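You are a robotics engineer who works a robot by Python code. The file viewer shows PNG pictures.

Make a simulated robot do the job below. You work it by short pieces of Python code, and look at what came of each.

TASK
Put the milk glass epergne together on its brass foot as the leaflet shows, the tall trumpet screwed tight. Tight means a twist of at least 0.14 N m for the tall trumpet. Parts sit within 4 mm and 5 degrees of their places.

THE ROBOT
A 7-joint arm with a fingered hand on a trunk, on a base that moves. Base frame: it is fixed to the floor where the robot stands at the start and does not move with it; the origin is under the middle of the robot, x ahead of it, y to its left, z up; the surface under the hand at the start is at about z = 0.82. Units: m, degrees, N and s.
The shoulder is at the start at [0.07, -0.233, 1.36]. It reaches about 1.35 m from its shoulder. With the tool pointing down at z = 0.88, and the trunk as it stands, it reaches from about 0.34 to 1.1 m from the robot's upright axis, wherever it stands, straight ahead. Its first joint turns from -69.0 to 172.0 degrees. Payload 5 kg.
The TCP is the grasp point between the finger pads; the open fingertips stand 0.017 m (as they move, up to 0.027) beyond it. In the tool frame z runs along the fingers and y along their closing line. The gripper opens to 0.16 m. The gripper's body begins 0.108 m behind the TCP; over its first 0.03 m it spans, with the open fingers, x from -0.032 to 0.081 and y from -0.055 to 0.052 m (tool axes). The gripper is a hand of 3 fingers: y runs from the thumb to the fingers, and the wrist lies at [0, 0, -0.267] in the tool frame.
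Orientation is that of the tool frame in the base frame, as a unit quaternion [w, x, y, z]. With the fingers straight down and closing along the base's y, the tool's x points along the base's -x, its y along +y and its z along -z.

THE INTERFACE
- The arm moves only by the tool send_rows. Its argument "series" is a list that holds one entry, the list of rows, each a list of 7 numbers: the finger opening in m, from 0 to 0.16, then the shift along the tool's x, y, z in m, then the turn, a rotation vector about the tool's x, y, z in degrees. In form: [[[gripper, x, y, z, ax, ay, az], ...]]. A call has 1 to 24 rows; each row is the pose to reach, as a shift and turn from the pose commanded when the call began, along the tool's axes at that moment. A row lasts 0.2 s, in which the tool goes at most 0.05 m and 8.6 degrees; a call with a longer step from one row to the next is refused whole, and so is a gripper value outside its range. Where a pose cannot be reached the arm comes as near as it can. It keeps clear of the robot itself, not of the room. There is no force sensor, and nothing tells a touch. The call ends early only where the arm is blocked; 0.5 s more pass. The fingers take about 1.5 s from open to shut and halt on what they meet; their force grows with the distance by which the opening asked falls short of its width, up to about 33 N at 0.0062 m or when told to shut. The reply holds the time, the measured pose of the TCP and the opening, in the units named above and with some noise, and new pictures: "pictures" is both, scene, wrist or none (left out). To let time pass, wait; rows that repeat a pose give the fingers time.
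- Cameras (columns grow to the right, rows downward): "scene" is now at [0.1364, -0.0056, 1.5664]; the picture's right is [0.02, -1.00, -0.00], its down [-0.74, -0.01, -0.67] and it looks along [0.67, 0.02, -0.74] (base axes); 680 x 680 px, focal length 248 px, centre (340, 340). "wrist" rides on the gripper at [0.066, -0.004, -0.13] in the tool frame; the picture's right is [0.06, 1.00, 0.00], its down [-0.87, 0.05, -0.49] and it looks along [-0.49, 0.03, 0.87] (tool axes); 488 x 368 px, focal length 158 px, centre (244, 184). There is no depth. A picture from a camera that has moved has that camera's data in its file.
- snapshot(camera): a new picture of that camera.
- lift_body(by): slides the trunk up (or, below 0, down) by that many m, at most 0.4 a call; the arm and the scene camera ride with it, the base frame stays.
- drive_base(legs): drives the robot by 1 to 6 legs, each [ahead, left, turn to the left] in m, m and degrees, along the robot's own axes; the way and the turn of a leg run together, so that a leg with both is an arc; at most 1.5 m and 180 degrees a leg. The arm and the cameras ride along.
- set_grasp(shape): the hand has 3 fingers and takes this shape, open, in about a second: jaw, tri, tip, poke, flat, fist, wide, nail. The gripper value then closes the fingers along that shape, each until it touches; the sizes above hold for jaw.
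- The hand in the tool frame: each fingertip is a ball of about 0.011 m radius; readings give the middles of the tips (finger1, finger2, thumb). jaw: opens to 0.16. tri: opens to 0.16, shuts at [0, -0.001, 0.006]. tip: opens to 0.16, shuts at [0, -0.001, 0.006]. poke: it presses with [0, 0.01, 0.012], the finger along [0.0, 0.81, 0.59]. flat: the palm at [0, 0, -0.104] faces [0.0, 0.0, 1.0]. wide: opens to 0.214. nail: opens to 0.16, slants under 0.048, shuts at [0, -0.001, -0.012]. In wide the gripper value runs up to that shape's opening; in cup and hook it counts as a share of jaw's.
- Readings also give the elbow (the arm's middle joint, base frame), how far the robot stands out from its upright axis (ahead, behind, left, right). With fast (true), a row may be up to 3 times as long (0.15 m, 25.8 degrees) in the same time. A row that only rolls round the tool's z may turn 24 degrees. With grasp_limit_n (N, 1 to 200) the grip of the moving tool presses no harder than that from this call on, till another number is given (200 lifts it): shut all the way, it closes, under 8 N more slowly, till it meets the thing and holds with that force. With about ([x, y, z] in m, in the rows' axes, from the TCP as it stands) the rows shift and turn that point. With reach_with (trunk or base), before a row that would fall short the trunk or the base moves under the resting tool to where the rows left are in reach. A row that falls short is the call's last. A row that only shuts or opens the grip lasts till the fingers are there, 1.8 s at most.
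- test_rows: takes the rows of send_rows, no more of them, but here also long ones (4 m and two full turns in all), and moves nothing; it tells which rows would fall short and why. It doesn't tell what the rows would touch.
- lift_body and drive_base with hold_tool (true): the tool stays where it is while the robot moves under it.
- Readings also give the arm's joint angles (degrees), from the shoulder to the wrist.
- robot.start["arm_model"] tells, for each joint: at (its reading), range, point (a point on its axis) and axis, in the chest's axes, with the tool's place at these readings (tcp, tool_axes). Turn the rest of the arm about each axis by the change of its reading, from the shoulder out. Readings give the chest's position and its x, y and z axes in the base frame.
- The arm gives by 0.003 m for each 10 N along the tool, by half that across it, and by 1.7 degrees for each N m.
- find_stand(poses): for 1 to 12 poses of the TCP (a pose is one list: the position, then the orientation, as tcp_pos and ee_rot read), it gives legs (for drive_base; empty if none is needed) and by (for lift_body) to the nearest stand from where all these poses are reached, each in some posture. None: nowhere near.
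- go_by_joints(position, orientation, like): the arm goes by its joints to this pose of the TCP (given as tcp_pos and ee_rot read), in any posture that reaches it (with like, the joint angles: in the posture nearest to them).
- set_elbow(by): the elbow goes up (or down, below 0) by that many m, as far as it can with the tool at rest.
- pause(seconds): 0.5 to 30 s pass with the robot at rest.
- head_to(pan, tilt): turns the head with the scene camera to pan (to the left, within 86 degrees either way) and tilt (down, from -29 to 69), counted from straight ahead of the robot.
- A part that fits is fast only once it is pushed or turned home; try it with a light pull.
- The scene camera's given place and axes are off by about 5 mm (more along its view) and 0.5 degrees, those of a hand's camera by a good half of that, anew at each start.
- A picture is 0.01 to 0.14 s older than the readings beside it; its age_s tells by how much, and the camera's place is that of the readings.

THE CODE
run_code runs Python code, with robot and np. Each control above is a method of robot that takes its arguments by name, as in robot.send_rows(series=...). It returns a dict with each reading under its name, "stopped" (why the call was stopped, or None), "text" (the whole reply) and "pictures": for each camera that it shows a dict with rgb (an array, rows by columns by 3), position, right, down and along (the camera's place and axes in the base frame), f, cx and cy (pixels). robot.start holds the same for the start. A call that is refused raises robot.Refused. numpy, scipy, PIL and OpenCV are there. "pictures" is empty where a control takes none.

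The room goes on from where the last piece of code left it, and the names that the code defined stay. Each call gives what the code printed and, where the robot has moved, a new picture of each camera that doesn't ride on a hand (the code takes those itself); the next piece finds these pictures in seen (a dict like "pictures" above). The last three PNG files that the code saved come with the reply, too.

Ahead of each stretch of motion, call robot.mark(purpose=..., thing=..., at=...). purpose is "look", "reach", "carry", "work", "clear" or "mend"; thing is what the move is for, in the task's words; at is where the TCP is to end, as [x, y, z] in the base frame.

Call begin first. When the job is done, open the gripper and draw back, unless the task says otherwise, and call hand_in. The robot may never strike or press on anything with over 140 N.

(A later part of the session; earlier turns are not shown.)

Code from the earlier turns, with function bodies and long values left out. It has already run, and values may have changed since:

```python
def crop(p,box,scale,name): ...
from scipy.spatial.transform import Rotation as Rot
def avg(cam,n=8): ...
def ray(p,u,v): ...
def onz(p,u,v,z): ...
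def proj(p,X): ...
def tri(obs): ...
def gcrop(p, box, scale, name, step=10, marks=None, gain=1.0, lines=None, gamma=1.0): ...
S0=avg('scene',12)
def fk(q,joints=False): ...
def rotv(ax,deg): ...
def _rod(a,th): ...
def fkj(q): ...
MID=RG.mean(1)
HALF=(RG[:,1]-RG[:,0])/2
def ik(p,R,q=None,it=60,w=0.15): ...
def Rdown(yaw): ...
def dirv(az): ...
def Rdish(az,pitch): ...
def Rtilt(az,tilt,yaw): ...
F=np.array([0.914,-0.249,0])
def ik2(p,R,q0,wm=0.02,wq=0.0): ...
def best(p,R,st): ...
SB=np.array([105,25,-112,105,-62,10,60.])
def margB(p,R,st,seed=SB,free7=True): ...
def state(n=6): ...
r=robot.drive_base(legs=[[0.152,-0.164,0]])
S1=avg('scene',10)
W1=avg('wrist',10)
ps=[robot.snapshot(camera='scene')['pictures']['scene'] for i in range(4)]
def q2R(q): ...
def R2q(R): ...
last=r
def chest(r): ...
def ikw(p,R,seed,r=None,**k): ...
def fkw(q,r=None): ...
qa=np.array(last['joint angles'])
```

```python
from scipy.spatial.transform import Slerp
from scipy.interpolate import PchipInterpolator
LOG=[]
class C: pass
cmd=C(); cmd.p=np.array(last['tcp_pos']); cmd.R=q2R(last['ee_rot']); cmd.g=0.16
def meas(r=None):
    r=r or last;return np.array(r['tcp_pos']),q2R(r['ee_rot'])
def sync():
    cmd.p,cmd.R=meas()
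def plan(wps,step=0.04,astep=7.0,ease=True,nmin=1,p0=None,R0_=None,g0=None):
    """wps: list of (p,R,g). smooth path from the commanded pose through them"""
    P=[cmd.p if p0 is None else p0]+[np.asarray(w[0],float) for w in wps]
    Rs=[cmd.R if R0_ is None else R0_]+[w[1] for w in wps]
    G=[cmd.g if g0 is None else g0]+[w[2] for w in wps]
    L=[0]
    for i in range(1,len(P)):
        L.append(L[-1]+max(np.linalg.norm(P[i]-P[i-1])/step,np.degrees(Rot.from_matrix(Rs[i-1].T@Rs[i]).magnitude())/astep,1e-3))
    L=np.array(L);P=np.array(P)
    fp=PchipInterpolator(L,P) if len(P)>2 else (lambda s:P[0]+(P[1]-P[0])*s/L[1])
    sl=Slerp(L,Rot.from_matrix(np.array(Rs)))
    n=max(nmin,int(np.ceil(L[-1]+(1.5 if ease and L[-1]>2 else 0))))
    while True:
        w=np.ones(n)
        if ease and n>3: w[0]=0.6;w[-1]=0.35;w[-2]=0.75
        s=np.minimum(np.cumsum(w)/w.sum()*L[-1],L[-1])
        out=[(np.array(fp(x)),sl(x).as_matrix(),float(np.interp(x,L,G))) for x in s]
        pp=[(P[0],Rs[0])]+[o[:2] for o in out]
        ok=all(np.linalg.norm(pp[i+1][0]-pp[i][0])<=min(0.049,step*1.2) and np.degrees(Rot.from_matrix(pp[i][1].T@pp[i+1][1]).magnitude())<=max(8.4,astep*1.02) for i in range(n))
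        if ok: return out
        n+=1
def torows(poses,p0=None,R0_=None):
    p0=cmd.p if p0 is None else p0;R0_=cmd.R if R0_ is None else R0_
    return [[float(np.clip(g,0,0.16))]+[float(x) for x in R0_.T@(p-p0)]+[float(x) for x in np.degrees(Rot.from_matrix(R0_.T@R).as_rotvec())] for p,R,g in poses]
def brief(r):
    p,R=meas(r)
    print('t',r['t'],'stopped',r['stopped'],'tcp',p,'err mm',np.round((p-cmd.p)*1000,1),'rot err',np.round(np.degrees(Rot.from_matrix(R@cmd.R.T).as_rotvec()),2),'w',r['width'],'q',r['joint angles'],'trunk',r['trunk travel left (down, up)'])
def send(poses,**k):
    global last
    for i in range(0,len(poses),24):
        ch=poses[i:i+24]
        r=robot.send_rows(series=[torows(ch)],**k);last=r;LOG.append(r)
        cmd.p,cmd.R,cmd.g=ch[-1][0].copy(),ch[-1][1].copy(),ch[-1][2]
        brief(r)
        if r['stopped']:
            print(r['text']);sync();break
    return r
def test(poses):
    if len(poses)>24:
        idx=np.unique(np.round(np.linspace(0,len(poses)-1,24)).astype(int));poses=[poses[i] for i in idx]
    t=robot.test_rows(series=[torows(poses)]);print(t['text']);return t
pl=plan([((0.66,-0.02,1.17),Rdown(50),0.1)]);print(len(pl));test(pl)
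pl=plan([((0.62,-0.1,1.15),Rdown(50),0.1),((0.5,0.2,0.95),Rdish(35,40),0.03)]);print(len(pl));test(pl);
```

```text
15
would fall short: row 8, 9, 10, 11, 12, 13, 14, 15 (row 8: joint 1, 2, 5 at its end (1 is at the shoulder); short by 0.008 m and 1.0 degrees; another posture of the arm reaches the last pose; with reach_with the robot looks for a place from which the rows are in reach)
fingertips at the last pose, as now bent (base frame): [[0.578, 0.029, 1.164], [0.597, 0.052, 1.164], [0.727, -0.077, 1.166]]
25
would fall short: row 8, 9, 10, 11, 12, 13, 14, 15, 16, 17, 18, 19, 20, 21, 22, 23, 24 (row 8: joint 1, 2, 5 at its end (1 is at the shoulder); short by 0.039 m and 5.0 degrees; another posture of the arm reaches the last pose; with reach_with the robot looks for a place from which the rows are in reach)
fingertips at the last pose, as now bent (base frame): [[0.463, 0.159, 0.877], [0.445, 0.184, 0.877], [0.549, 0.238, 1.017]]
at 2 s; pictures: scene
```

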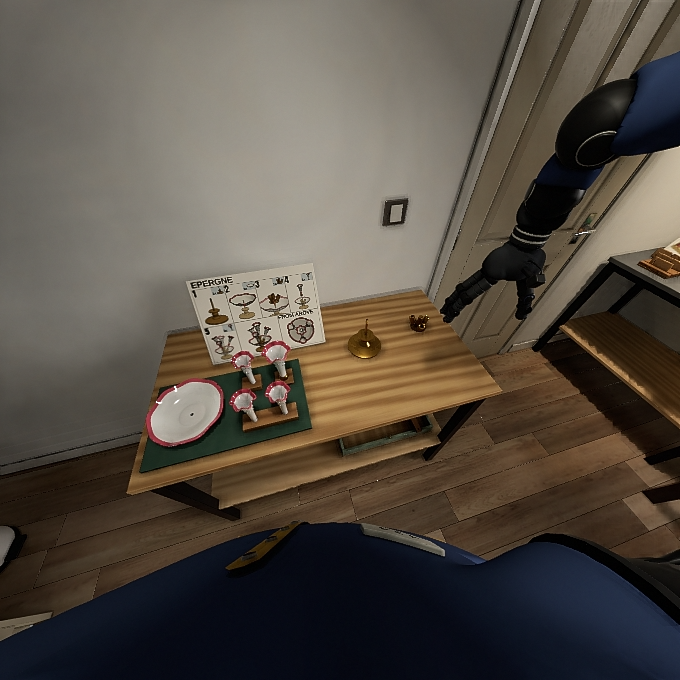

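```python
def trace(poses,seed,dz=0,every=2,show=True):
    q=np.array(seed,float);c,Rc=chest(last);c=c+[0,0,dz];worst=99
    for i,(p,R,g) in enumerate(poses):
        q,e,pts=ik2(Rc.T@(p-c),Rc.T@R,q,wq=0.01)
        worst=min(worst,np.min(HALF-abs(q-MID)))
        if show and(i%every==0 or i==len(poses)-1): print(i,np.round(p,3),np.round(q),'e',round(e,4),'elbow',np.round(c+Rc@pts[3],2),'wrist',np.round(c+Rc@pts[5],2))
    print('worst margin',round(worst,1));return q
D=np.array([0.63,0.304,0])
p0=np.array([0.6,0.0,1.17]);R0a=Rdish(60,75)
wps=[(D-0.2*dirv(38)+[0,0,0.97],Rdish(38,38),0.03),(D-0.09*dirv(38)+[0,0,0.855],Rdish(38,35),0.03),(D-0.09*dirv(40)+[0,0,1.06],Rdish(40,35),0.0),
 (np.array([0.72,-0.05,1.08])-0.09*dirv(55),Rdish(55,35),0),(F-0.09*dirv(60)+[0,0,1.03],Rdish(60,35),0),(F-0.09*dirv(60)+[0,0,0.925],Rdish(60,35),0)]
pl=plan(wps,p0=p0,R0_=R0a)
trace(pl,[120,0,-105,125,-55,0,20])
trace(pl,[120,0,-105,125,-55,0,20],dz=0.12);
```

```text
0 [0.58  0.014 1.158] [126.   7. -99. 136. -56.   4. -16.] e 0.0 elbow [ 0.68 -0.43  1.68] wrist [ 0.54 -0.05  1.41]
2 [0.529 0.058 1.116] [126.  -5. -99. 141. -57. -12.   2.] e 0.0 elbow [ 0.68 -0.32  1.68] wrist [ 0.46 -0.03  1.36]
4 [0.497 0.099 1.073] [ 125.  -18. -101.  141.  -63.  -26.   21.] e 0.0 elbow [ 0.65 -0.18  1.65] wrist [ 0.4  -0.01  1.3 ]
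6 [0.479 0.136 1.029] [ 107.  -23. -101.  138.  -84.  -38.   30.] e 0.0243 elbow [ 0.71 -0.14  1.5 ] wrist [0.38 0.01 1.24]
8 [0.473 0.171 0.984] [  98.  -23. -108.  133.  -84.  -52.   28.] e 0.0618 elbow [ 0.72 -0.14  1.42] wrist [0.39 0.02 1.17]
10 [0.488 0.205 0.933] [  87.  -23. -113.  125.  -84.  -64.   22.] e 0.0621 elbow [ 0.73 -0.15  1.32] wrist [0.39 0.05 1.1 ]
12 [0.538 0.238 0.875] [  78.  -23. -117.  115.  -84.  -72.   15.] e 0.0307 elbow [ 0.71 -0.15  1.24] wrist [0.4  0.09 1.03]
14 [0.559 0.249 0.858] [  76.  -23. -118.  111.  -84.  -74.   13.] e 0.0173 elbow [ 0.71 -0.15  1.22] wrist [0.4  0.11 1.01]
16 [0.56  0.248 0.92 ] [  83.  -23. -113.  117.  -84.  -68.   15.] e 0.0263 elbow [ 0.72 -0.15  1.29] wrist [0.42 0.1  1.07]
18 [0.56  0.247 1.012] [  96.  -23. -106.  123.  -84.  -57.   19.] e 0.0316 elbow [ 0.72 -0.14  1.4 ] wrist [0.43 0.09 1.17]
20 [0.561 0.246 1.06 ] [ 103.  -23. -102.  125.  -84.  -51.   22.] e 0.0276 elbow [ 0.71 -0.14  1.46] wrist [0.42 0.09 1.22]
22 [0.567 0.223 1.067] [ 106.  -23. -103.  128.  -84.  -52.   25.] e 0.0142 elbow [ 0.71 -0.14  1.49] wrist [0.42 0.07 1.22]
24 [0.579 0.169 1.072] [ 115.  -23. -108.  135.  -79.  -53.   31.] e 0.0002 elbow [ 0.68 -0.15  1.56] wrist [0.43 0.01 1.22]
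26 [0.597 0.095 1.075] [ 118.  -16. -114.  142.  -68.  -59.   23.] e 0.0001 elbow [ 0.7  -0.21  1.6 ] wrist [ 0.45 -0.07  1.23]
28 [0.619 0.013 1.078] [ 132.  -10. -139.  144.   -5.  -59.  -23.] e 0.0315 elbow [ 0.65 -0.28  1.71] wrist [ 0.51 -0.13  1.23]
30 [ 0.644 -0.065  1.08 ] [ 116.   23. -136.  144.   -2.  -46.  -63.] e 0.0506 elbow [ 0.71 -0.59  1.56] wrist [ 0.57 -0.23  1.22]
32 [ 0.67  -0.127  1.08 ] [ 112.   41. -135.  144.   -3.  -34.  -78.] e 0.0431 elbow [ 0.64 -0.74  1.5 ] wrist [ 0.6  -0.31  1.22]
34 [ 0.713 -0.185  1.077] [ 109.   54. -130.  144.  -10.  -28.  -85.] e 0.013 elbow [ 0.56 -0.83  1.45] wrist [ 0.61 -0.37  1.23]
36 [ 0.772 -0.244  1.069] [ 84.  66. -97. 139. -27. -18. -91.] e 0.0 elbow [ 0.48 -0.9   1.33] wrist [ 0.65 -0.43  1.22]
38 [ 0.829 -0.295  1.056] [ 74.  69. -85. 130. -30.  -8. -98.] e 0.0 elbow [ 0.45 -0.91  1.3 ] wrist [ 0.71 -0.48  1.21]
40 [ 0.865 -0.324  1.039] [  69.   69.  -80.  124.  -32.   -3. -102.] e 0.0 elbow [ 0.45 -0.91  1.28] wrist [ 0.75 -0.51  1.19]
42 [ 0.869 -0.327  1.005] [  63.   68.  -77.  122.  -31.   -2. -106.] e 0.0 elbow [ 0.44 -0.9   1.26] wrist [ 0.76 -0.52  1.16]
44 [ 0.869 -0.327  0.939] [  57.   66.  -77.  119.  -27.   -3. -112.] e 0.0 elbow [ 0.44 -0.9   1.22] wrist [ 0.76 -0.52  1.09]
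45 [ 0.869 -0.327  0.925] [  55.   66.  -76.  118.  -26.   -3. -113.] e 0.0 elbow [ 0.44 -0.89  1.22] wrist [ 0.76 -0.52  1.08]
worst margin 0.0
0 [0.58  0.014 1.158] [ 115.    2. -107.  136.  -57.  -11.  -17.] e 0.0 elbow [ 0.74 -0.38  1.7 ] wrist [ 0.54 -0.05  1.41]
2 [0.529 0.058 1.116] [ 111.  -10. -108.  139.  -62.  -27.    1.] e 0.0 elbow [ 0.74 -0.27  1.66] wrist [ 0.46 -0.03  1.36]
4 [0.497 0.099 1.073] [ 106.  -23. -112.  137.  -72.  -41.   20.] e 0.0001 elbow [ 0.71 -0.15  1.61] wrist [ 0.4  -0.01  1.3 ]
6 [0.479 0.136 1.029] [  91.  -23. -115.  132.  -84.  -54.   24.] e 0.0279 elbow [ 0.73 -0.15  1.47] wrist [0.38 0.01 1.23]
8 [0.473 0.171 0.984] [  81.  -23. -120.  124.  -84.  -68.   22.] e 0.0518 elbow [ 0.72 -0.15  1.38] wrist [0.37 0.03 1.16]
10 [0.488 0.205 0.933] [  71.  -23. -123.  115.  -84.  -77.   17.] e 0.0398 elbow [ 0.69 -0.15  1.3 ] wrist [0.36 0.06 1.09]
12 [0.538 0.238 0.875] [  63.  -14. -123.  108.  -42.  -86.  -34.] e 0.0 elbow [ 0.69 -0.23  1.22] wrist [0.37 0.1  1.03]
14 [0.559 0.249 0.858] [  67.  -15. -129.  106.  -16.  -83.  -51.] e 0.0 elbow [ 0.7  -0.22  1.24] wrist [0.39 0.11 1.01]
16 [0.56  0.248 0.92 ] [  64.  -10. -120.  111.  -21.  -85.  -58.] e 0.0 elbow [ 0.71 -0.26  1.22] wrist [0.39 0.11 1.07]
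18 [0.56  0.247 1.012] [  54.   -5. -102.  118.  -32.  -90.  -69.] e 0.0 elbow [ 0.67 -0.32  1.15] wrist [0.39 0.11 1.16]
20 [0.561 0.246 1.06 ] [ 48.  -3. -94. 121. -32. -93. -80.] e 0.0 elbow [ 0.63 -0.33  1.1 ] wrist [0.39 0.11 1.21]
22 [0.567 0.223 1.067] [ 47.   0. -92. 124. -33. -91. -83.] e 0.0 elbow [ 0.64 -0.36  1.1 ] wrist [0.41 0.08 1.22]
24 [0.579 0.169 1.072] [ 46.   7. -89. 130. -36. -87. -84.] e 0.0 elbow [ 0.63 -0.43  1.09] wrist [0.42 0.01 1.22]
26 [0.597 0.095 1.075] [ 47.  16. -86. 136. -41. -80. -82.] e 0.0 elbow [ 0.63 -0.52  1.11] wrist [ 0.45 -0.07  1.23]
28 [0.619 0.013 1.078] [ 49.  30. -88. 141. -24. -71. -99.] e 0.0 elbow [ 0.61 -0.65  1.15] wrist [ 0.48 -0.15  1.23]
30 [ 0.644 -0.065  1.08 ] [  46.   42.  -80.  144.  -27.  -58. -101.] e 0.0 elbow [ 0.55 -0.75  1.18] wrist [ 0.51 -0.24  1.23]
32 [ 0.67  -0.127  1.08 ] [  45.   52.  -75.  143.  -28.  -45. -104.] e 0.0 elbow [ 0.5  -0.81  1.22] wrist [ 0.55 -0.31  1.23]
34 [ 0.713 -0.185  1.077] [  44.   59.  -70.  139.  -29.  -33. -106.] e 0.0 elbow [ 0.46 -0.86  1.25] wrist [ 0.59 -0.37  1.23]
36 [ 0.772 -0.244  1.069] [  44.   63.  -66.  133.  -29.  -21. -109.] e 0.0 elbow [ 0.43 -0.88  1.28] wrist [ 0.65 -0.43  1.22]
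38 [ 0.829 -0.295  1.056] [  45.   65.  -64.  125.  -30.  -11. -112.] e 0.0 elbow [ 0.42 -0.89  1.3 ] wrist [ 0.71 -0.48  1.21]
40 [ 0.865 -0.324  1.039] [  46.   64.  -65.  118.  -30.   -5. -115.] e 0.0 elbow [ 0.43 -0.89  1.3 ] wrist [ 0.75 -0.51  1.19]
42 [ 0.869 -0.327  1.005] [  45.   64.  -68.  116.  -27.   -3. -118.] e 0.0 elbow [ 0.43 -0.88  1.29] wrist [ 0.76 -0.52  1.16]
44 [ 0.869 -0.327  0.939] [  44.   62.  -73.  111.  -22.   -2. -123.] e 0.0 elbow [ 0.44 -0.87  1.27] wrist [ 0.76 -0.52  1.09]
45 [ 0.869 -0.327  0.925] [  44.   61.  -75.  110.  -20.   -2. -123.] e 0.0 elbow [ 0.44 -0.87  1.27] wrist [ 0.76 -0.52  1.08]
worst margin 0.0
at 2 s; pictures: none, as the robot has not moved
```

```python
dz=0.14
c,Rc=chest(last);c2=c+[0,0,dz]
for tgt,Rt in [((0.53,0.17,1.13),Rdish(40,50)),((0.55,0.15,1.13),Rdish(45,45)),((0.52,0.2,1.08),Rdish(40,45))]:
    qb,e,pts=ik2(Rc.T@(np.array(tgt)-c2),Rc.T@Rt,np.array([50,0,-95,125,-30,-85,-80.]),wq=0.005);print(np.round(qb),e)
    for s in np.linspace(0,1,9):
        p,R,pts=fkw(qa+(qb-qa)*s);p=p+[0,0,dz];pts=pts+[0,0,dz]
        print('   ',np.round(p,3),np.round(R[:,2],2),'low tip',round(min((p+R@[0,y,0])[2] for y in(-.1,.1)),3),'elbow',np.round(pts[3],2),'wrist',np.round(pts[5],2))
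wps=[(D-0.15*dirv(38)+[0,0,0.89],Rdish(38,30),0.03),(D-0.095*dirv(38)+[0,0,0.855],Rdish(38,30),0.03),(D-0.095*dirv(42)+[0,0,1.06],Rdish(42,30),0.0),
 (np.array([0.72,-0.05,1.07])-0.095*dirv(65),Rdish(65,30),0),(F-0.095*dirv(65)+[0,0,1.03],Rdish(65,30),0),(F-0.095*dirv(65)+[0,0,0.925],Rdish(65,30),0)]
trace(plan(wps,p0=np.array(tgt),R0_=Rt),qb,dz=dz,every=3);
```

```text
[  25.   -3.  -77.  131.   -8. -109. -131.] 3.0863732054686664e-05
    [ 0.75  -0.509  1.289] [ 0. -0. -1.] low tip 1.289 elbow [ 0.46 -0.77  1.84] wrist [ 0.75 -0.51  1.56]
    [ 0.772 -0.604  1.23 ] [ 0.25  0.12 -0.96] low tip 1.223 elbow [ 0.37 -0.89  1.74] wrist [ 0.71 -0.64  1.49]
    [ 0.775 -0.646  1.141] [ 0.45  0.16 -0.88] low tip 1.141 elbow [ 0.29 -0.95  1.59] wrist [ 0.66 -0.69  1.38]
    [ 0.77  -0.615  1.04 ] [ 0.57  0.17 -0.8 ] low tip 1.028 elbow [ 0.25 -0.95  1.42] wrist [ 0.62 -0.66  1.25]
    [ 0.766 -0.509  0.955] [ 0.63  0.17 -0.76] low tip 0.929 elbow [ 0.24 -0.9   1.26] wrist [ 0.6  -0.55  1.16]
    [ 0.754 -0.342  0.916] [ 0.63  0.2  -0.75] low tip 0.877 elbow [ 0.28 -0.8   1.12] wrist [ 0.59 -0.39  1.12]
    [ 0.719 -0.147  0.939] [ 0.6   0.26 -0.76] low tip 0.889 elbow [ 0.34 -0.67  1.02] wrist [ 0.56 -0.22  1.14]
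    [0.646 0.037 1.019] [ 0.54  0.34 -0.77] low tip 0.96 elbow [ 0.41 -0.5   0.98] wrist [ 0.5  -0.05  1.22]
    [0.53 0.17 1.13] [ 0.49  0.41 -0.77] low tip 1.066 elbow [ 0.46 -0.33  0.99] wrist [0.4  0.06 1.33]
[  20.    1.  -70.  134.  -16. -100. -135.] 2.7538937305547714e-05
    [ 0.75  -0.509  1.289] [ 0. -0. -1.] low tip 1.289 elbow [ 0.46 -0.77  1.84] wrist [ 0.75 -0.51  1.56]
    [ 0.764 -0.6    1.229] [ 0.22  0.11 -0.97] low tip 1.222 elbow [ 0.37 -0.88  1.74] wrist [ 0.71 -0.63  1.49]
    [ 0.76  -0.637  1.141] [ 0.4   0.17 -0.9 ] low tip 1.14 elbow [ 0.3  -0.95  1.6 ] wrist [ 0.65 -0.68  1.38]
    [ 0.75  -0.607  1.043] [ 0.52  0.2  -0.83] low tip 1.031 elbow [ 0.25 -0.96  1.44] wrist [ 0.61 -0.66  1.26]
    [ 0.742 -0.508  0.962] [ 0.59  0.22 -0.78] low tip 0.935 elbow [ 0.24 -0.91  1.28] wrist [ 0.59 -0.57  1.17]
    [ 0.731 -0.352  0.923] [ 0.61  0.26 -0.75] low tip 0.882 elbow [ 0.26 -0.82  1.13] wrist [ 0.57 -0.42  1.12]
    [ 0.704 -0.168  0.942] [ 0.59  0.32 -0.74] low tip 0.888 elbow [ 0.31 -0.69  1.03] wrist [ 0.55 -0.25  1.14]
    [0.646 0.011 1.017] [ 0.55  0.41 -0.73] low tip 0.953 elbow [ 0.37 -0.54  0.97] wrist [ 0.5  -0.1   1.21]
    [0.55 0.15 1.13] [ 0.5   0.5  -0.71] low tip 1.059 elbow [ 0.42 -0.37  0.97] wrist [0.42 0.02 1.32]
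[  31.   -1.  -84.  127.  -20. -101. -109.] 1.8427355291524704e-05
    [ 0.75  -0.509  1.289] [ 0. -0. -1.] low tip 1.289 elbow [ 0.46 -0.77  1.84] wrist [ 0.75 -0.51  1.56]
    [ 0.766 -0.618  1.23 ] [ 0.22  0.1  -0.97] low tip 1.223 elbow [ 0.36 -0.88  1.74] wrist [ 0.71 -0.64  1.49]
    [ 0.759 -0.666  1.132] [ 0.39  0.14 -0.91] low tip 1.128 elbow [ 0.29 -0.95  1.6 ] wrist [ 0.66 -0.7   1.37]
    [ 0.749 -0.631  1.017] [ 0.49  0.16 -0.86] low tip 1.014 elbow [ 0.25 -0.95  1.43] wrist [ 0.62 -0.67  1.25]
    [ 0.742 -0.513  0.922] [ 0.54  0.2  -0.82] low tip 0.908 elbow [ 0.26 -0.91  1.27] wrist [ 0.6  -0.56  1.14]
    [ 0.733 -0.331  0.877] [ 0.54  0.25 -0.8 ] low tip 0.851 elbow [ 0.3  -0.81  1.13] wrist [ 0.59 -0.4   1.09]
    [ 0.7   -0.124  0.899] [ 0.53  0.33 -0.78] low tip 0.858 elbow [ 0.37 -0.68  1.03] wrist [ 0.56 -0.21  1.11]
    [0.63  0.065 0.976] [ 0.52  0.4  -0.75] low tip 0.918 elbow [ 0.45 -0.52  1.  ] wrist [ 0.49 -0.04  1.18]
    [0.52 0.2  1.08] [ 0.54  0.45 -0.71] low tip 1.009 elbow [ 0.51 -0.35  1.02] wrist [0.38 0.08 1.27]
0 [0.518 0.2   1.055] [  35.    0.  -90.  126.  -22.  -98. -100.] e 0.0 elbow [ 0.55 -0.36  1.04] wrist [0.37 0.08 1.24]
3 [0.512 0.204 0.949] [  58.   -7. -115.  117.  -40.  -93.  -47.] e 0.0 elbow [ 0.68 -0.29  1.19] wrist [0.34 0.07 1.11]
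6 [0.522 0.221 0.875] [  64.  -20. -131.  106.  -52.  -92.  -14.] e 0.0001 elbow [ 0.68 -0.18  1.25] wrist [0.34 0.08 1.01]
9 [0.557 0.245 0.888] [  72.  -21. -135.  106.  -21.  -86.  -38.] e 0.0001 elbow [ 0.7  -0.17  1.31] wrist [0.38 0.1  1.02]
12 [0.558 0.243 1.02 ] [  65.  -10. -112.  117.  -42.  -90.  -45.] e 0.0 elbow [ 0.71 -0.27  1.26] wrist [0.38 0.09 1.15]
15 [0.562 0.231 1.062] [  65.   -6. -107.  122.  -43.  -88.  -50.] e 0.0 elbow [ 0.72 -0.3   1.26] wrist [0.4  0.07 1.2 ]
18 [0.581 0.159 1.066] [  92.  -10. -127.  130.  -25.  -80.  -36.] e 0.0001 elbow [ 0.77 -0.27  1.49] wrist [ 0.43 -0.02  1.2 ]
21 [0.612 0.047 1.068] [  69.   23. -123.  137.   32.  -61. -127.] e 0.0001 elbow [ 0.71 -0.59  1.29] wrist [ 0.48 -0.14  1.2 ]
24 [ 0.651 -0.071  1.07 ] [  51.   48.  -94.  139.   -5.  -41. -121.] e 0.0 elbow [ 0.54 -0.79  1.25] wrist [ 0.54 -0.27  1.2 ]
27 [ 0.696 -0.161  1.07 ] [  47.   59.  -81.  136.  -16.  -23. -119.] e 0.0 elbow [ 0.46 -0.86  1.29] wrist [ 0.6  -0.37  1.2 ]
30 [ 0.778 -0.251  1.062] [  47.   65.  -75.  127.  -20.   -7. -119.] e 0.0 elbow [ 0.43 -0.89  1.32] wrist [ 0.68 -0.46  1.2 ]
33 [ 0.856 -0.32   1.045] [  49.   66.  -74.  116.  -22.    4. -121.] e 0.0 elbow [ 0.43 -0.89  1.33] wrist [ 0.76 -0.53  1.18]
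36 [ 0.874 -0.335  1.006] [  49.   64.  -77.  110.  -20.    7. -123.] e 0.0 elbow [ 0.44 -0.89  1.32] wrist [ 0.78 -0.54  1.14]
39 [ 0.874 -0.335  0.925] [  48.   61.  -83.  104.  -14.    9. -127.] e 0.0 elbow [ 0.45 -0.87  1.3 ] wrist [ 0.78 -0.54  1.06]
worst margin 0.0
at 2 s; pictures: none, as the robot has not moved
```

```python
for tgt,Rt,sd in [((0.66,-0.12,1.17),Rdish(60,50),[70,40,-95,135,-30,-30,-80.]),((0.62,0.0,1.15),Rdish(55,50),[85,20,-105,135,-30,-50,-60.]),((0.58,0.1,1.13),Rdish(48,50),[90,0,-110,130,-40,-60,-30.]),((0.55,0.17,1.10),Rdish(42,50),[90,-10,-115,125,-40,-70,-20.])]:
    qb,e,pts=ik2(Rc.T@(np.array(tgt)-c2),Rc.T@Rt,np.array(sd),wq=0.05);print(np.round(qb),e)
    for s in np.linspace(0,1,9):
        p,R,pts=fkw(qa+(qb-qa)*s);p=p+[0,0,dz];pts=pts+[0,0,dz]
        print('   ',np.round(p,3),np.round(R[:,2],2),'low tip',round(min((p+R@[0,y,0])[2] for y in(-.1,.1)),3),'elbow',np.round(pts[3],2),'wrist',np.round(pts[5],2))
```

```text
[  97.   39. -107.  144.  -44.  -31.  -59.] 0.011536610818122307
    [ 0.75  -0.509  1.289] [ 0. -0. -1.] low tip 1.289 elbow [ 0.46 -0.77  1.84] wrist [ 0.75 -0.51  1.56]
    [ 0.73  -0.614  1.289] [ 0.15  0.06 -0.99] low tip 1.283 elbow [ 0.34 -0.86  1.8 ] wrist [ 0.69 -0.63  1.55]
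    [ 0.709 -0.649  1.249] [ 0.27  0.17 -0.95] low tip 1.237 elbow [ 0.26 -0.92  1.7 ] wrist [ 0.64 -0.69  1.5 ]
    [ 0.709 -0.609  1.196] [ 0.35  0.3  -0.88] low tip 1.181 elbow [ 0.23 -0.95  1.59] wrist [ 0.61 -0.69  1.43]
    [ 0.727 -0.509  1.159] [ 0.39  0.44 -0.81] low tip 1.15 elbow [ 0.27 -0.96  1.47] wrist [ 0.62 -0.63  1.37]
    [ 0.74  -0.376  1.153] [ 0.38  0.56 -0.73] low tip 1.146 elbow [ 0.36 -0.93  1.4 ] wrist [ 0.64 -0.53  1.35]
    [ 0.73  -0.246  1.166] [ 0.34  0.63 -0.7 ] low tip 1.133 elbow [ 0.48 -0.88  1.39] wrist [ 0.64 -0.42  1.35]
    [ 0.698 -0.153  1.175] [ 0.29  0.64 -0.71] low tip 1.118 elbow [ 0.6  -0.81  1.44] wrist [ 0.62 -0.32  1.37]
    [ 0.669 -0.117  1.167] [ 0.3   0.56 -0.77] low tip 1.103 elbow [ 0.68 -0.72  1.54] wrist [ 0.59 -0.27  1.37]
[ 102.   12. -112.  143.  -52.  -45.  -27.] 0.0002781914121233518
    [ 0.75  -0.509  1.289] [ 0. -0. -1.] low tip 1.289 elbow [ 0.46 -0.77  1.84] wrist [ 0.75 -0.51  1.56]
    [ 0.731 -0.623  1.278] [ 0.17  0.08 -0.98] low tip 1.269 elbow [ 0.33 -0.88  1.77] wrist [ 0.69 -0.65  1.54]
    [ 0.715 -0.642  1.219] [ 0.3   0.21 -0.93] low tip 1.198 elbow [ 0.25 -0.94  1.64] wrist [ 0.64 -0.7   1.47]
    [ 0.728 -0.561  1.156] [ 0.37  0.37 -0.85] low tip 1.126 elbow [ 0.26 -0.96  1.49] wrist [ 0.63 -0.66  1.38]
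    [ 0.752 -0.41   1.131] [ 0.39  0.52 -0.76] low tip 1.102 elbow [ 0.35 -0.93  1.37] wrist [ 0.65 -0.55  1.33]
    [ 0.751 -0.235  1.149] [ 0.35  0.63 -0.69] low tip 1.136 elbow [ 0.49 -0.86  1.32] wrist [ 0.66 -0.4   1.33]
    [ 0.707 -0.086  1.175] [ 0.29  0.68 -0.68] low tip 1.158 elbow [ 0.63 -0.75  1.35] wrist [ 0.63 -0.27  1.36]
    [ 0.646 -0.003  1.175] [ 0.28  0.64 -0.72] low tip 1.125 elbow [ 0.74 -0.63  1.46] wrist [ 0.57 -0.17  1.37]
    [ 0.62 -0.    1.15] [ 0.37  0.53 -0.77] low tip 1.086 elbow [ 0.77 -0.48  1.6 ] wrist [ 0.52 -0.14  1.35]
[ 106.  -11. -112.  136.  -64.  -46.    6.] 0.0003044952235320347
    [ 0.75  -0.509  1.289] [ 0. -0. -1.] low tip 1.289 elbow [ 0.46 -0.77  1.84] wrist [ 0.75 -0.51  1.56]
    [ 0.731 -0.632  1.272] [ 0.18  0.11 -0.98] low tip 1.259 elbow [ 0.32 -0.89  1.75] wrist [ 0.68 -0.66  1.53]
    [ 0.719 -0.636  1.198] [ 0.29  0.26 -0.92] low tip 1.167 elbow [ 0.25 -0.95  1.59] wrist [ 0.64 -0.71  1.44]
    [ 0.743 -0.521  1.13 ] [ 0.34  0.44 -0.83] low tip 1.084 elbow [ 0.29 -0.95  1.41] wrist [ 0.65 -0.64  1.35]
    [ 0.77  -0.328  1.119] [ 0.31  0.6  -0.74] low tip 1.069 elbow [ 0.42 -0.88  1.29] wrist [ 0.69 -0.49  1.32]
    [ 0.749 -0.12   1.157] [ 0.24  0.68 -0.69] low tip 1.12 elbow [ 0.58 -0.76  1.27] wrist [ 0.69 -0.3   1.34]
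    [0.673 0.038 1.188] [ 0.19  0.68 -0.71] low tip 1.185 elbow [ 0.72 -0.61  1.35] wrist [ 0.62 -0.14  1.38]
    [0.594 0.111 1.173] [ 0.25  0.59 -0.77] low tip 1.134 elbow [ 0.78 -0.43  1.49] wrist [ 0.53 -0.05  1.38]
    [0.58 0.1  1.13] [ 0.43  0.48 -0.77] low tip 1.066 elbow [ 0.75 -0.25  1.64] wrist [ 0.47 -0.03  1.33]
[ 102.  -23. -111.  128.  -77.  -44.   21.] 0.0004367476635177201
    [ 0.75  -0.509  1.289] [ 0. -0. -1.] low tip 1.289 elbow [ 0.46 -0.77  1.84] wrist [ 0.75 -0.51  1.56]
    [ 0.73  -0.641  1.264] [ 0.16  0.11 -0.98] low tip 1.25 elbow [ 0.32 -0.9   1.74] wrist [ 0.69 -0.67  1.53]
    [ 0.715 -0.646  1.174] [ 0.25  0.27 -0.93] low tip 1.14 elbow [ 0.26 -0.96  1.56] wrist [ 0.65 -0.72  1.42]
    [ 0.738 -0.518  1.091] [ 0.27  0.46 -0.85] low tip 1.041 elbow [ 0.3  -0.94  1.37] wrist [ 0.67 -0.64  1.32]
    [ 0.763 -0.305  1.074] [ 0.21  0.6  -0.77] low tip 1.016 elbow [ 0.44 -0.85  1.25] wrist [ 0.71 -0.47  1.28]
    [ 0.738 -0.082  1.113] [ 0.13  0.66 -0.74] low tip 1.065 elbow [ 0.61 -0.71  1.23] wrist [ 0.7  -0.26  1.31]
    [0.655 0.086 1.15 ] [ 0.11  0.61 -0.79] low tip 1.134 elbow [ 0.74 -0.52  1.31] wrist [ 0.63 -0.08  1.36]
    [0.571 0.166 1.14 ] [ 0.24  0.5  -0.83] low tip 1.11 elbow [ 0.78 -0.33  1.45] wrist [0.51 0.03 1.36]
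    [0.55 0.17 1.1 ] [ 0.48  0.43 -0.77] low tip 1.036 elbow [ 0.72 -0.15  1.59] wrist [0.42 0.06 1.3 ]
at 2 s; pictures: none, as the robot has not moved
```

```python
dz=0.16;c2=c+[0,0,dz]
tgt=np.array((0.615,0.03,1.15));Rt=Rdish(55,50)
qb,e,pts=ik2(Rc.T@(tgt-c2),Rc.T@Rt,np.array([70,15,-105,135,-20,-70,-75.]),wq=0.05);print(np.round(qb),e)
lo=9
for s in np.linspace(0,1,11):
    p,R,pts=fkw(qa+(qb-qa)*s);p=p+[0,0,dz];l=min((p+R@[0,y,0])[2] for y in(-.1,.1));lo=min(lo,l)
    print('   ',np.round(p,3),round(l,3))
if lo>1.05:
    robot.mark(purpose='reach',thing='dish',at=[0.56,0.245,0.855])
    last=robot.lift_body(by=dz);print(last['text'])
    last=robot.go_by_joints(position=[float(x) for x in tgt],orientation=R2q(Rt),like=[float(x) for x in qb]);print(last['text'])
    cmd.p,cmd.R=tgt,Rt;brief(last)
    S2=avg('scene',4);W2=avg('wrist',10)
    gcrop(W2,(0,0,488,368),2.5,'a.png',step=0)
```

```text
[  99.    9. -111.  140.  -54.  -47.  -25.] 0.0004130808942058442
    [ 0.75  -0.509  1.309] 1.309
    [ 0.737 -0.61   1.302] 1.295
    [ 0.719 -0.651  1.259] 1.242
    [ 0.717 -0.624  1.199] 1.173
    [ 0.734 -0.537  1.15 ] 1.117
    [ 0.754 -0.408  1.13 ] 1.099
    [ 0.757 -0.261  1.14 ] 1.119
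    [ 0.731 -0.126  1.164] 1.163
    [ 0.683 -0.025  1.178] 1.149
    [0.635 0.028 1.172] 1.118
    [0.615 0.03  1.15 ] 1.086
t: 4.7
tcp_pos: [0.752, -0.5141, 1.3058]
ee_rot: [-0.001, 0.001, 1.0, 0.001]
width: 0.1601
shape: jaw
fingertips: [[0.0158, 0.0905, 0.0061], [-0.0141, 0.0903, 0.0057], [0.0005, -0.0922, 0.0053]]
joint angles: [-30.4, 135.9, 28.6, 127.0, -57.2, 23.5, 67.6]
elbow: [0.4588, -0.7708, 1.8585]
trunk travel left (down, up): [-0.91, 0.03]
robot x, y, heading: [0.155, -0.1607, -0.3]
stands out: [0.662, 0.28, 0.28, 0.718]
chest position: [0.1562, -0.1684, 1.5165]
chest axes: [[1.0, -0.0014, -0.0035], [0.0014, 1.0, 0.0047], [0.0035, -0.0047, 1.0]]
head pan, tilt: [1.1, 47.9]
Traceback (most recent call last):
  File "code15", line 12, in <module>
    last=robot.go_by_joints(position=[float(x) for x in tgt],orientation=R2q(Rt),like=[float(x) for x in qb]);print(last['text'])
Refused: it found no way there; nothing moved
at 5 s; pictures: scene
```

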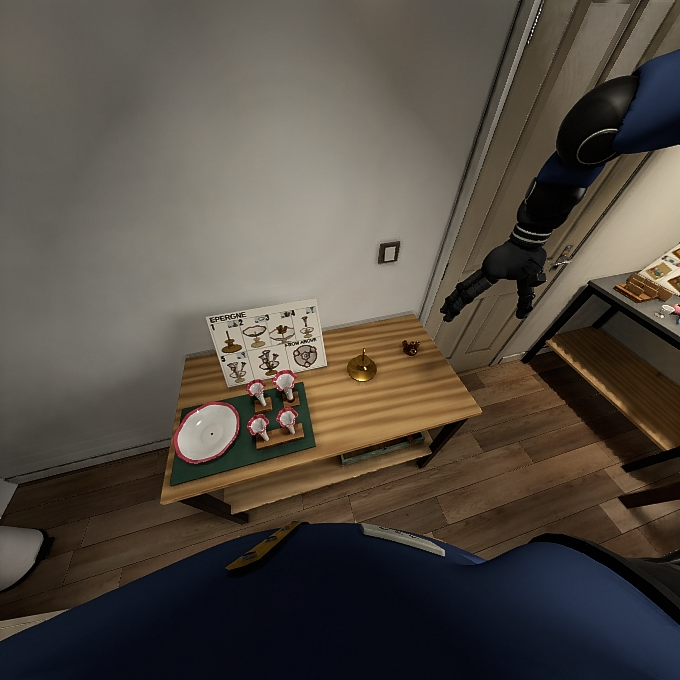

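```python
sync();S2=avg('scene',4);W2=avg('wrist',10)
print(robot.find_stand(poses=[list(map(float,D-0.095*dirv(38)+[0,0,0.855]))+R2q(Rdish(38,30))])['text'])
for tg,RR in [((0.615,0.03,1.15),Rdish(55,50)),((0.7,-0.2,1.12),Rdish(65,45)),((0.72,-0.25,1.1),Rdish(65,35)),((0.64,0.0,1.15),Rdown(60))]:
    print(tg);test(plan([(tg,RR,0.1)]))
wps=[((0.72,-0.25,1.1),Rdish(65,40),0.1),((0.6,0.05,1.08),Rdish(55,35),0.03),(D-0.15*dirv(38)+[0,0,0.9],Rdish(38,30),0.03),(D-0.095*dirv(38)+[0,0,0.855],Rdish(38,30),0.03)]
test(plan(wps));
```

```text
legs: []
by: 0.0
(0.615, 0.03, 1.15)
would fall short: row 9, 10, 11, 12, 13, 14, 15, 16, 17, 18, 19, 20, 21, 22, 23 (row 9: joint 2, 4 at its end (1 is at the shoulder); short by 0.027 m and 7.0 degrees; another posture of the arm reaches the last pose; with reach_with the robot looks for a place from which the rows are in reach)
fingertips at the last pose, as now bent (base frame): [[0.589, -0.03, 1.089], [0.564, -0.013, 1.089], [0.656, 0.092, 1.207]]
(0.7, -0.2, 1.12)
would fall short: row 11, 12, 13, 14, 15, 16, 17, 18, 19, 20, 21, 22, 23 (row 11: joint 2, 4 at its end (1 is at the shoulder); short by 0.017 m and 7.0 degrees; another posture of the arm reaches the last pose; with reach_with the robot looks for a place from which the rows are in reach)
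fingertips at the last pose, as now bent (base frame): [[0.687, -0.258, 1.054], [0.66, -0.245, 1.054], [0.728, -0.136, 1.183]]
(0.72, -0.25, 1.1)
would fall short: row 10, 11, 12, 13, 14, 15, 16, 17, 18, 19, 20, 21, 22 (row 10: joint 4 at its end (1 is at the shoulder); short by 0.013 m and 6.0 degrees; another posture of the arm reaches the last pose; with reach_with the robot looks for a place from which the rows are in reach)
fingertips at the last pose, as now bent (base frame): [[0.713, -0.297, 1.025], [0.685, -0.284, 1.024], [0.743, -0.196, 1.174]]
(0.64, 0.0, 1.15)
would fall short: row 8, 9, 10, 11, 12, 13, 14, 15, 16 (row 8: joint 1, 2 at its end (1 is at the shoulder); short by 0.014 m and 1.0 degrees; another posture of the arm reaches the last pose; with reach_with the robot looks for a place from which the rows are in reach)
fingertips at the last pose, as now bent (base frame): [[0.553, 0.034, 1.145], [0.568, 0.06, 1.145], [0.718, -0.044, 1.147]]
would fall short: row 16, 17, 18, 19, 20, 21, 22, 23, 24 (row 16: joint 1, 2 at its end (1 is at the shoulder); short by 0.081 m and 4.0 degrees; another posture of the arm reaches the last pose; with reach_with the robot looks for a place from which the rows are in reach)
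fingertips at the last pose, as now bent (base frame): [[0.532, 0.211, 0.775], [0.513, 0.235, 0.775], [0.594, 0.279, 0.934]]
at 5 s; pictures: scene
```

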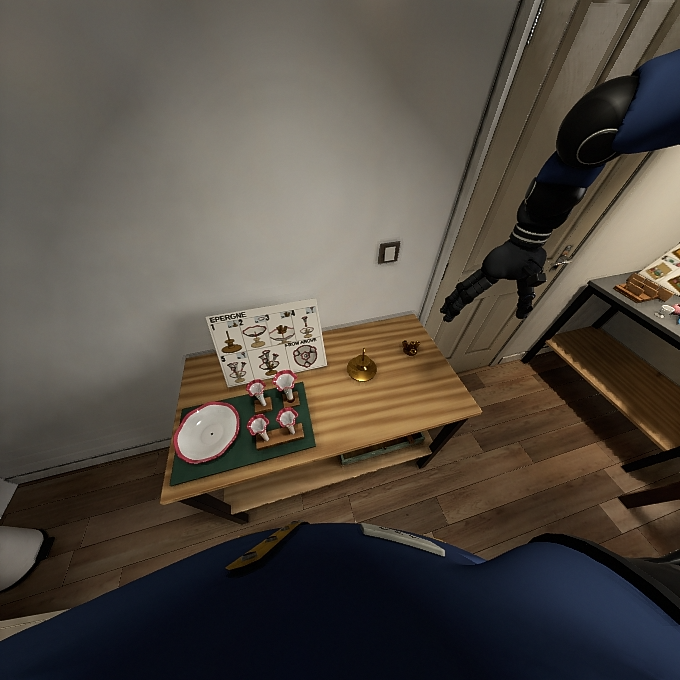

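```python
qa=np.array(last['joint angles']);pa=fkw(qa)[0]
def sweep(tg,RR,sd,wq=0.2):
    qb,e,pts=ikw(tg,RR,sd,wq=wq); qb,e,pts=ikw(tg,RR,qb,wq=0.05,wm=0.002)
    dev=0;lo=9;lt=9
    for s in np.linspace(0,1,21):
        p,R,pts=fkw(qa+(qb-qa)*s);d=np.array(tg)-pa;t=np.clip((p-pa)@d/(d@d),0,1)
        dev=max(dev,np.linalg.norm(p-pa-t*d));lo=min(lo,p[2]);lt=min(lt,min((p+R@[0,y,0])[2] for y in(-.1,.1)))
    print(tg,np.round(qb),'e',round(e,4),'dev',round(dev,3),'sink',round(tg[2]-lo,3),'low tip',round(lt,3));return qb
cands=[((0.68,-0.1,1.12),Rdish(60,50),[75,35,-100,135,-25,-40,-80.]),
((0.70,-0.15,1.10),Rdish(65,45),[65,45,-95,135,-20,-35,-95.]),
((0.72,-0.25,1.1),Rdish(65,45),[60,60,-85,135,-25,-20,-100.]),
((0.64,-0.02,1.12),Rdish(55,55),[85,20,-105,135,-40,-45,-50.]),
((0.64,0.0,1.15),Rdown(60),[115,10,-110,125,-60,10,50.])]
for cc in cands: sweep(*cc)
```

```text
(0.68, -0.1, 1.12) [  85.   39. -105.  140.  -43.  -37.  -68.] e 0.0 dev 0.174 sink 0.006 low tip 1.056
(0.7, -0.15, 1.1) [ 73.  52. -97. 137. -34. -29. -93.] e 0.0 dev 0.177 sink 0.001 low tip 1.029
(0.72, -0.25, 1.1) [  65.   64.  -86.  136.  -37.  -18. -102.] e 0.0 dev 0.178 sink 0.0 low tip 1.029
(0.64, -0.02, 1.12) [  94.   17. -110.  139.  -55.  -42.  -35.] e 0.0 dev 0.175 sink 0.009 low tip 1.063
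(0.64, 0.0, 1.15) [ 111.    0. -111.  121.  -61.    8.   59.] e 0.0 dev 0.141 sink 0.0 low tip 1.106
at 5 s; pictures: none, as the robot has not moved
```

```python
robot.mark(purpose='reach',thing='dish',at=[0.56,0.245,0.855])
for cc in [cands[0],cands[1],cands[2],cands[4]]:
    qb=sweep(*cc)
    try:
        last=robot.go_by_joints(position=[float(x) for x in cc[0]],orientation=R2q(cc[1]),like=[float(x) for x in qb])
    except robot.Refused as e:
        print('refused',e);continue
    print(last['text']);cmd.p,cmd.R=np.array(cc[0]),cc[1];brief(last)
    S3=avg('scene',4);W3=avg('wrist',10)
    gcrop(W3,(0,0,488,368),2.5,'a.png',step=0)
    break
```

```text
(0.68, -0.1, 1.12) [  85.   39. -105.  140.  -43.  -37.  -68.] e 0.0 dev 0.174 sink 0.006 low tip 1.056
t: 15.0
tcp_pos: [0.6794, -0.1005, 1.1208]
ee_rot: [-0.331, 0.908, -0.243, 0.089]
width: 0.1601
shape: jaw
fingertips: [[0.0158, 0.0905, 0.0061], [-0.0141, 0.0903, 0.0057], [0.0005, -0.0922, 0.0053]]
joint angles: [83.0, 38.3, -102.7, 139.8, -44.9, -38.6, -67.6]
elbow: [0.6812, -0.7154, 1.459]
trunk travel left (down, up): [-0.91, 0.03]
robot x, y, heading: [0.155, -0.1607, -0.3]
stands out: [0.624, 0.28, 0.28, 0.645]
chest position: [0.1576, -0.1666, 1.5227]
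chest axes: [[1.0, -0.0014, -0.004], [0.0014, 1.0, 0.0035], [0.004, -0.0035, 1.0]]
head pan, tilt: [1.1, 47.9]
t 15.0 stopped None tcp [ 0.6794 -0.1005  1.1208] err mm [-0.6 -0.5  0.8] rot err [ 0.04 -0.07  0.02] w 0.1601 q [83.0, 38.3, -102.7, 139.8, -44.9, -38.6, -67.6] trunk [-0.91, 0.03]
at 15 s; pictures: scene, a.png
```

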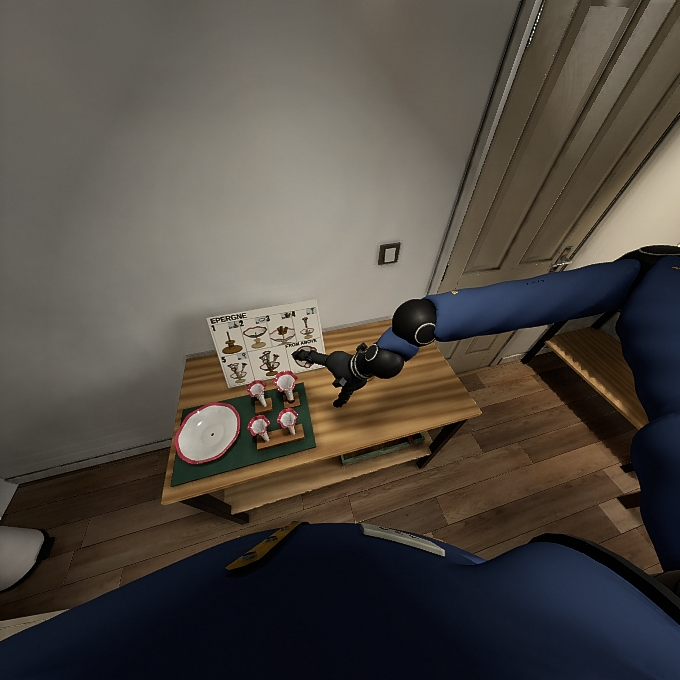

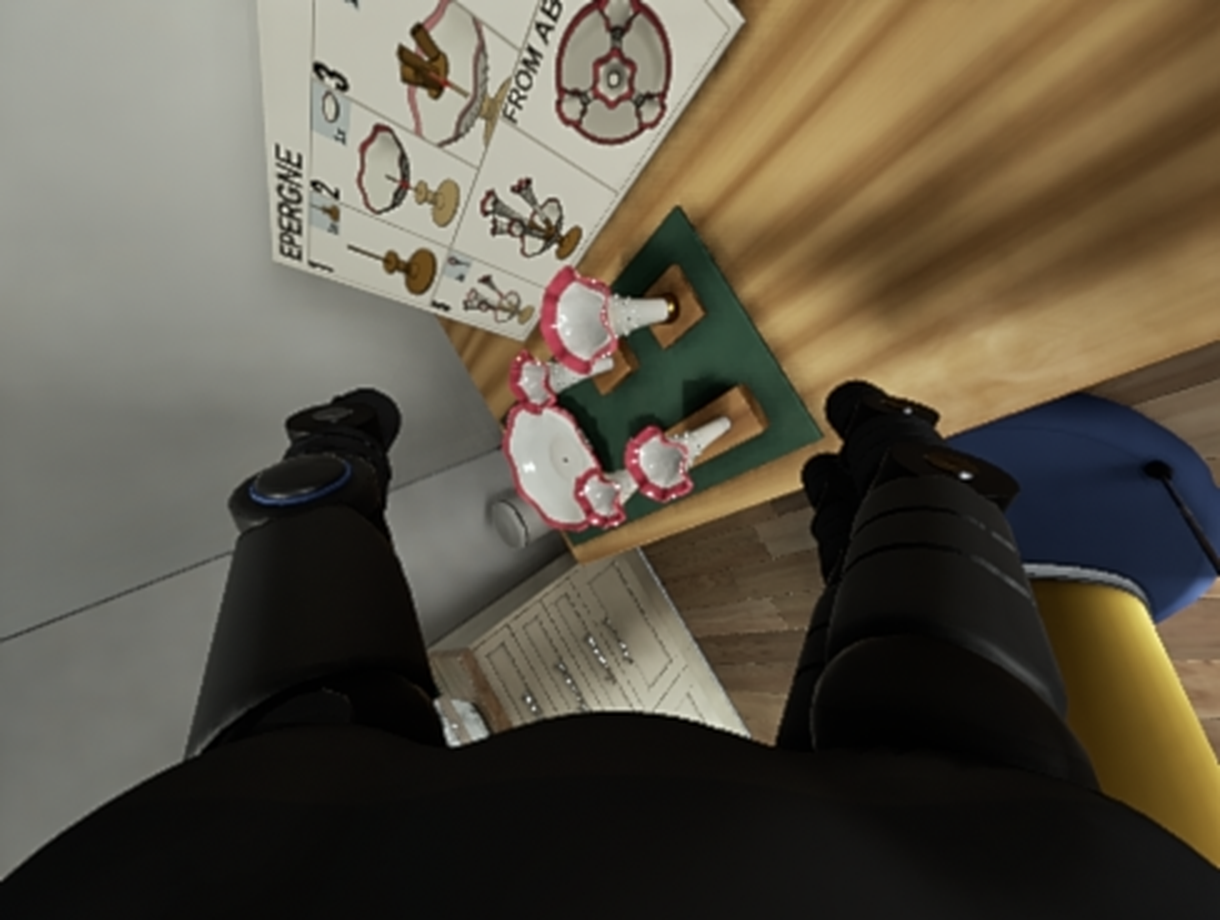

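```python
wps=[((0.55,0.1,1.05),Rdish(48,38),0.03),(D-0.16*dirv(38)+[0,0,0.9],Rdish(38,30),0.03),(D-0.095*dirv(38)+[0,0,0.855],Rdish(38,30),0.03),(D-0.095*dirv(42)+[0,0,1.06],Rdish(42,30),0.0),
 (np.array([0.72,-0.05,1.07])-0.095*dirv(65),Rdish(65,30),0),(F-0.095*dirv(65)+[0,0,1.03],Rdish(65,30),0),(F-0.095*dirv(65)+[0,0,0.925],Rdish(65,30),0)]
t=robot.test_rows(series=[torows([(np.array(w[0]),w[1],w[2]) for w in wps])]);print(t['text'])
gcrop(W3,(95,0,305,145),6,'a.png',step=10)
gcrop(W3,(190,70,340,235),7,'b.png',step=10)
gcrop(W2,(0,0,488,368),2.5,'c.png',step=20)
```

```text
would fall short: row 5, 6, 7 (row 5: joint 2, 3 at its end (1 is at the shoulder); short by 0.259 m and 15.0 degrees; another posture of the arm reaches the last pose; with reach_with the robot looks for a place from which the rows are in reach)
fingertips at the last pose, as now bent (base frame): [[0.871, -0.378, 0.844], [0.843, -0.365, 0.844], [0.895, -0.29, 1.002]]
at 15 s; pictures: scene, a.png, b.png, c.png
```

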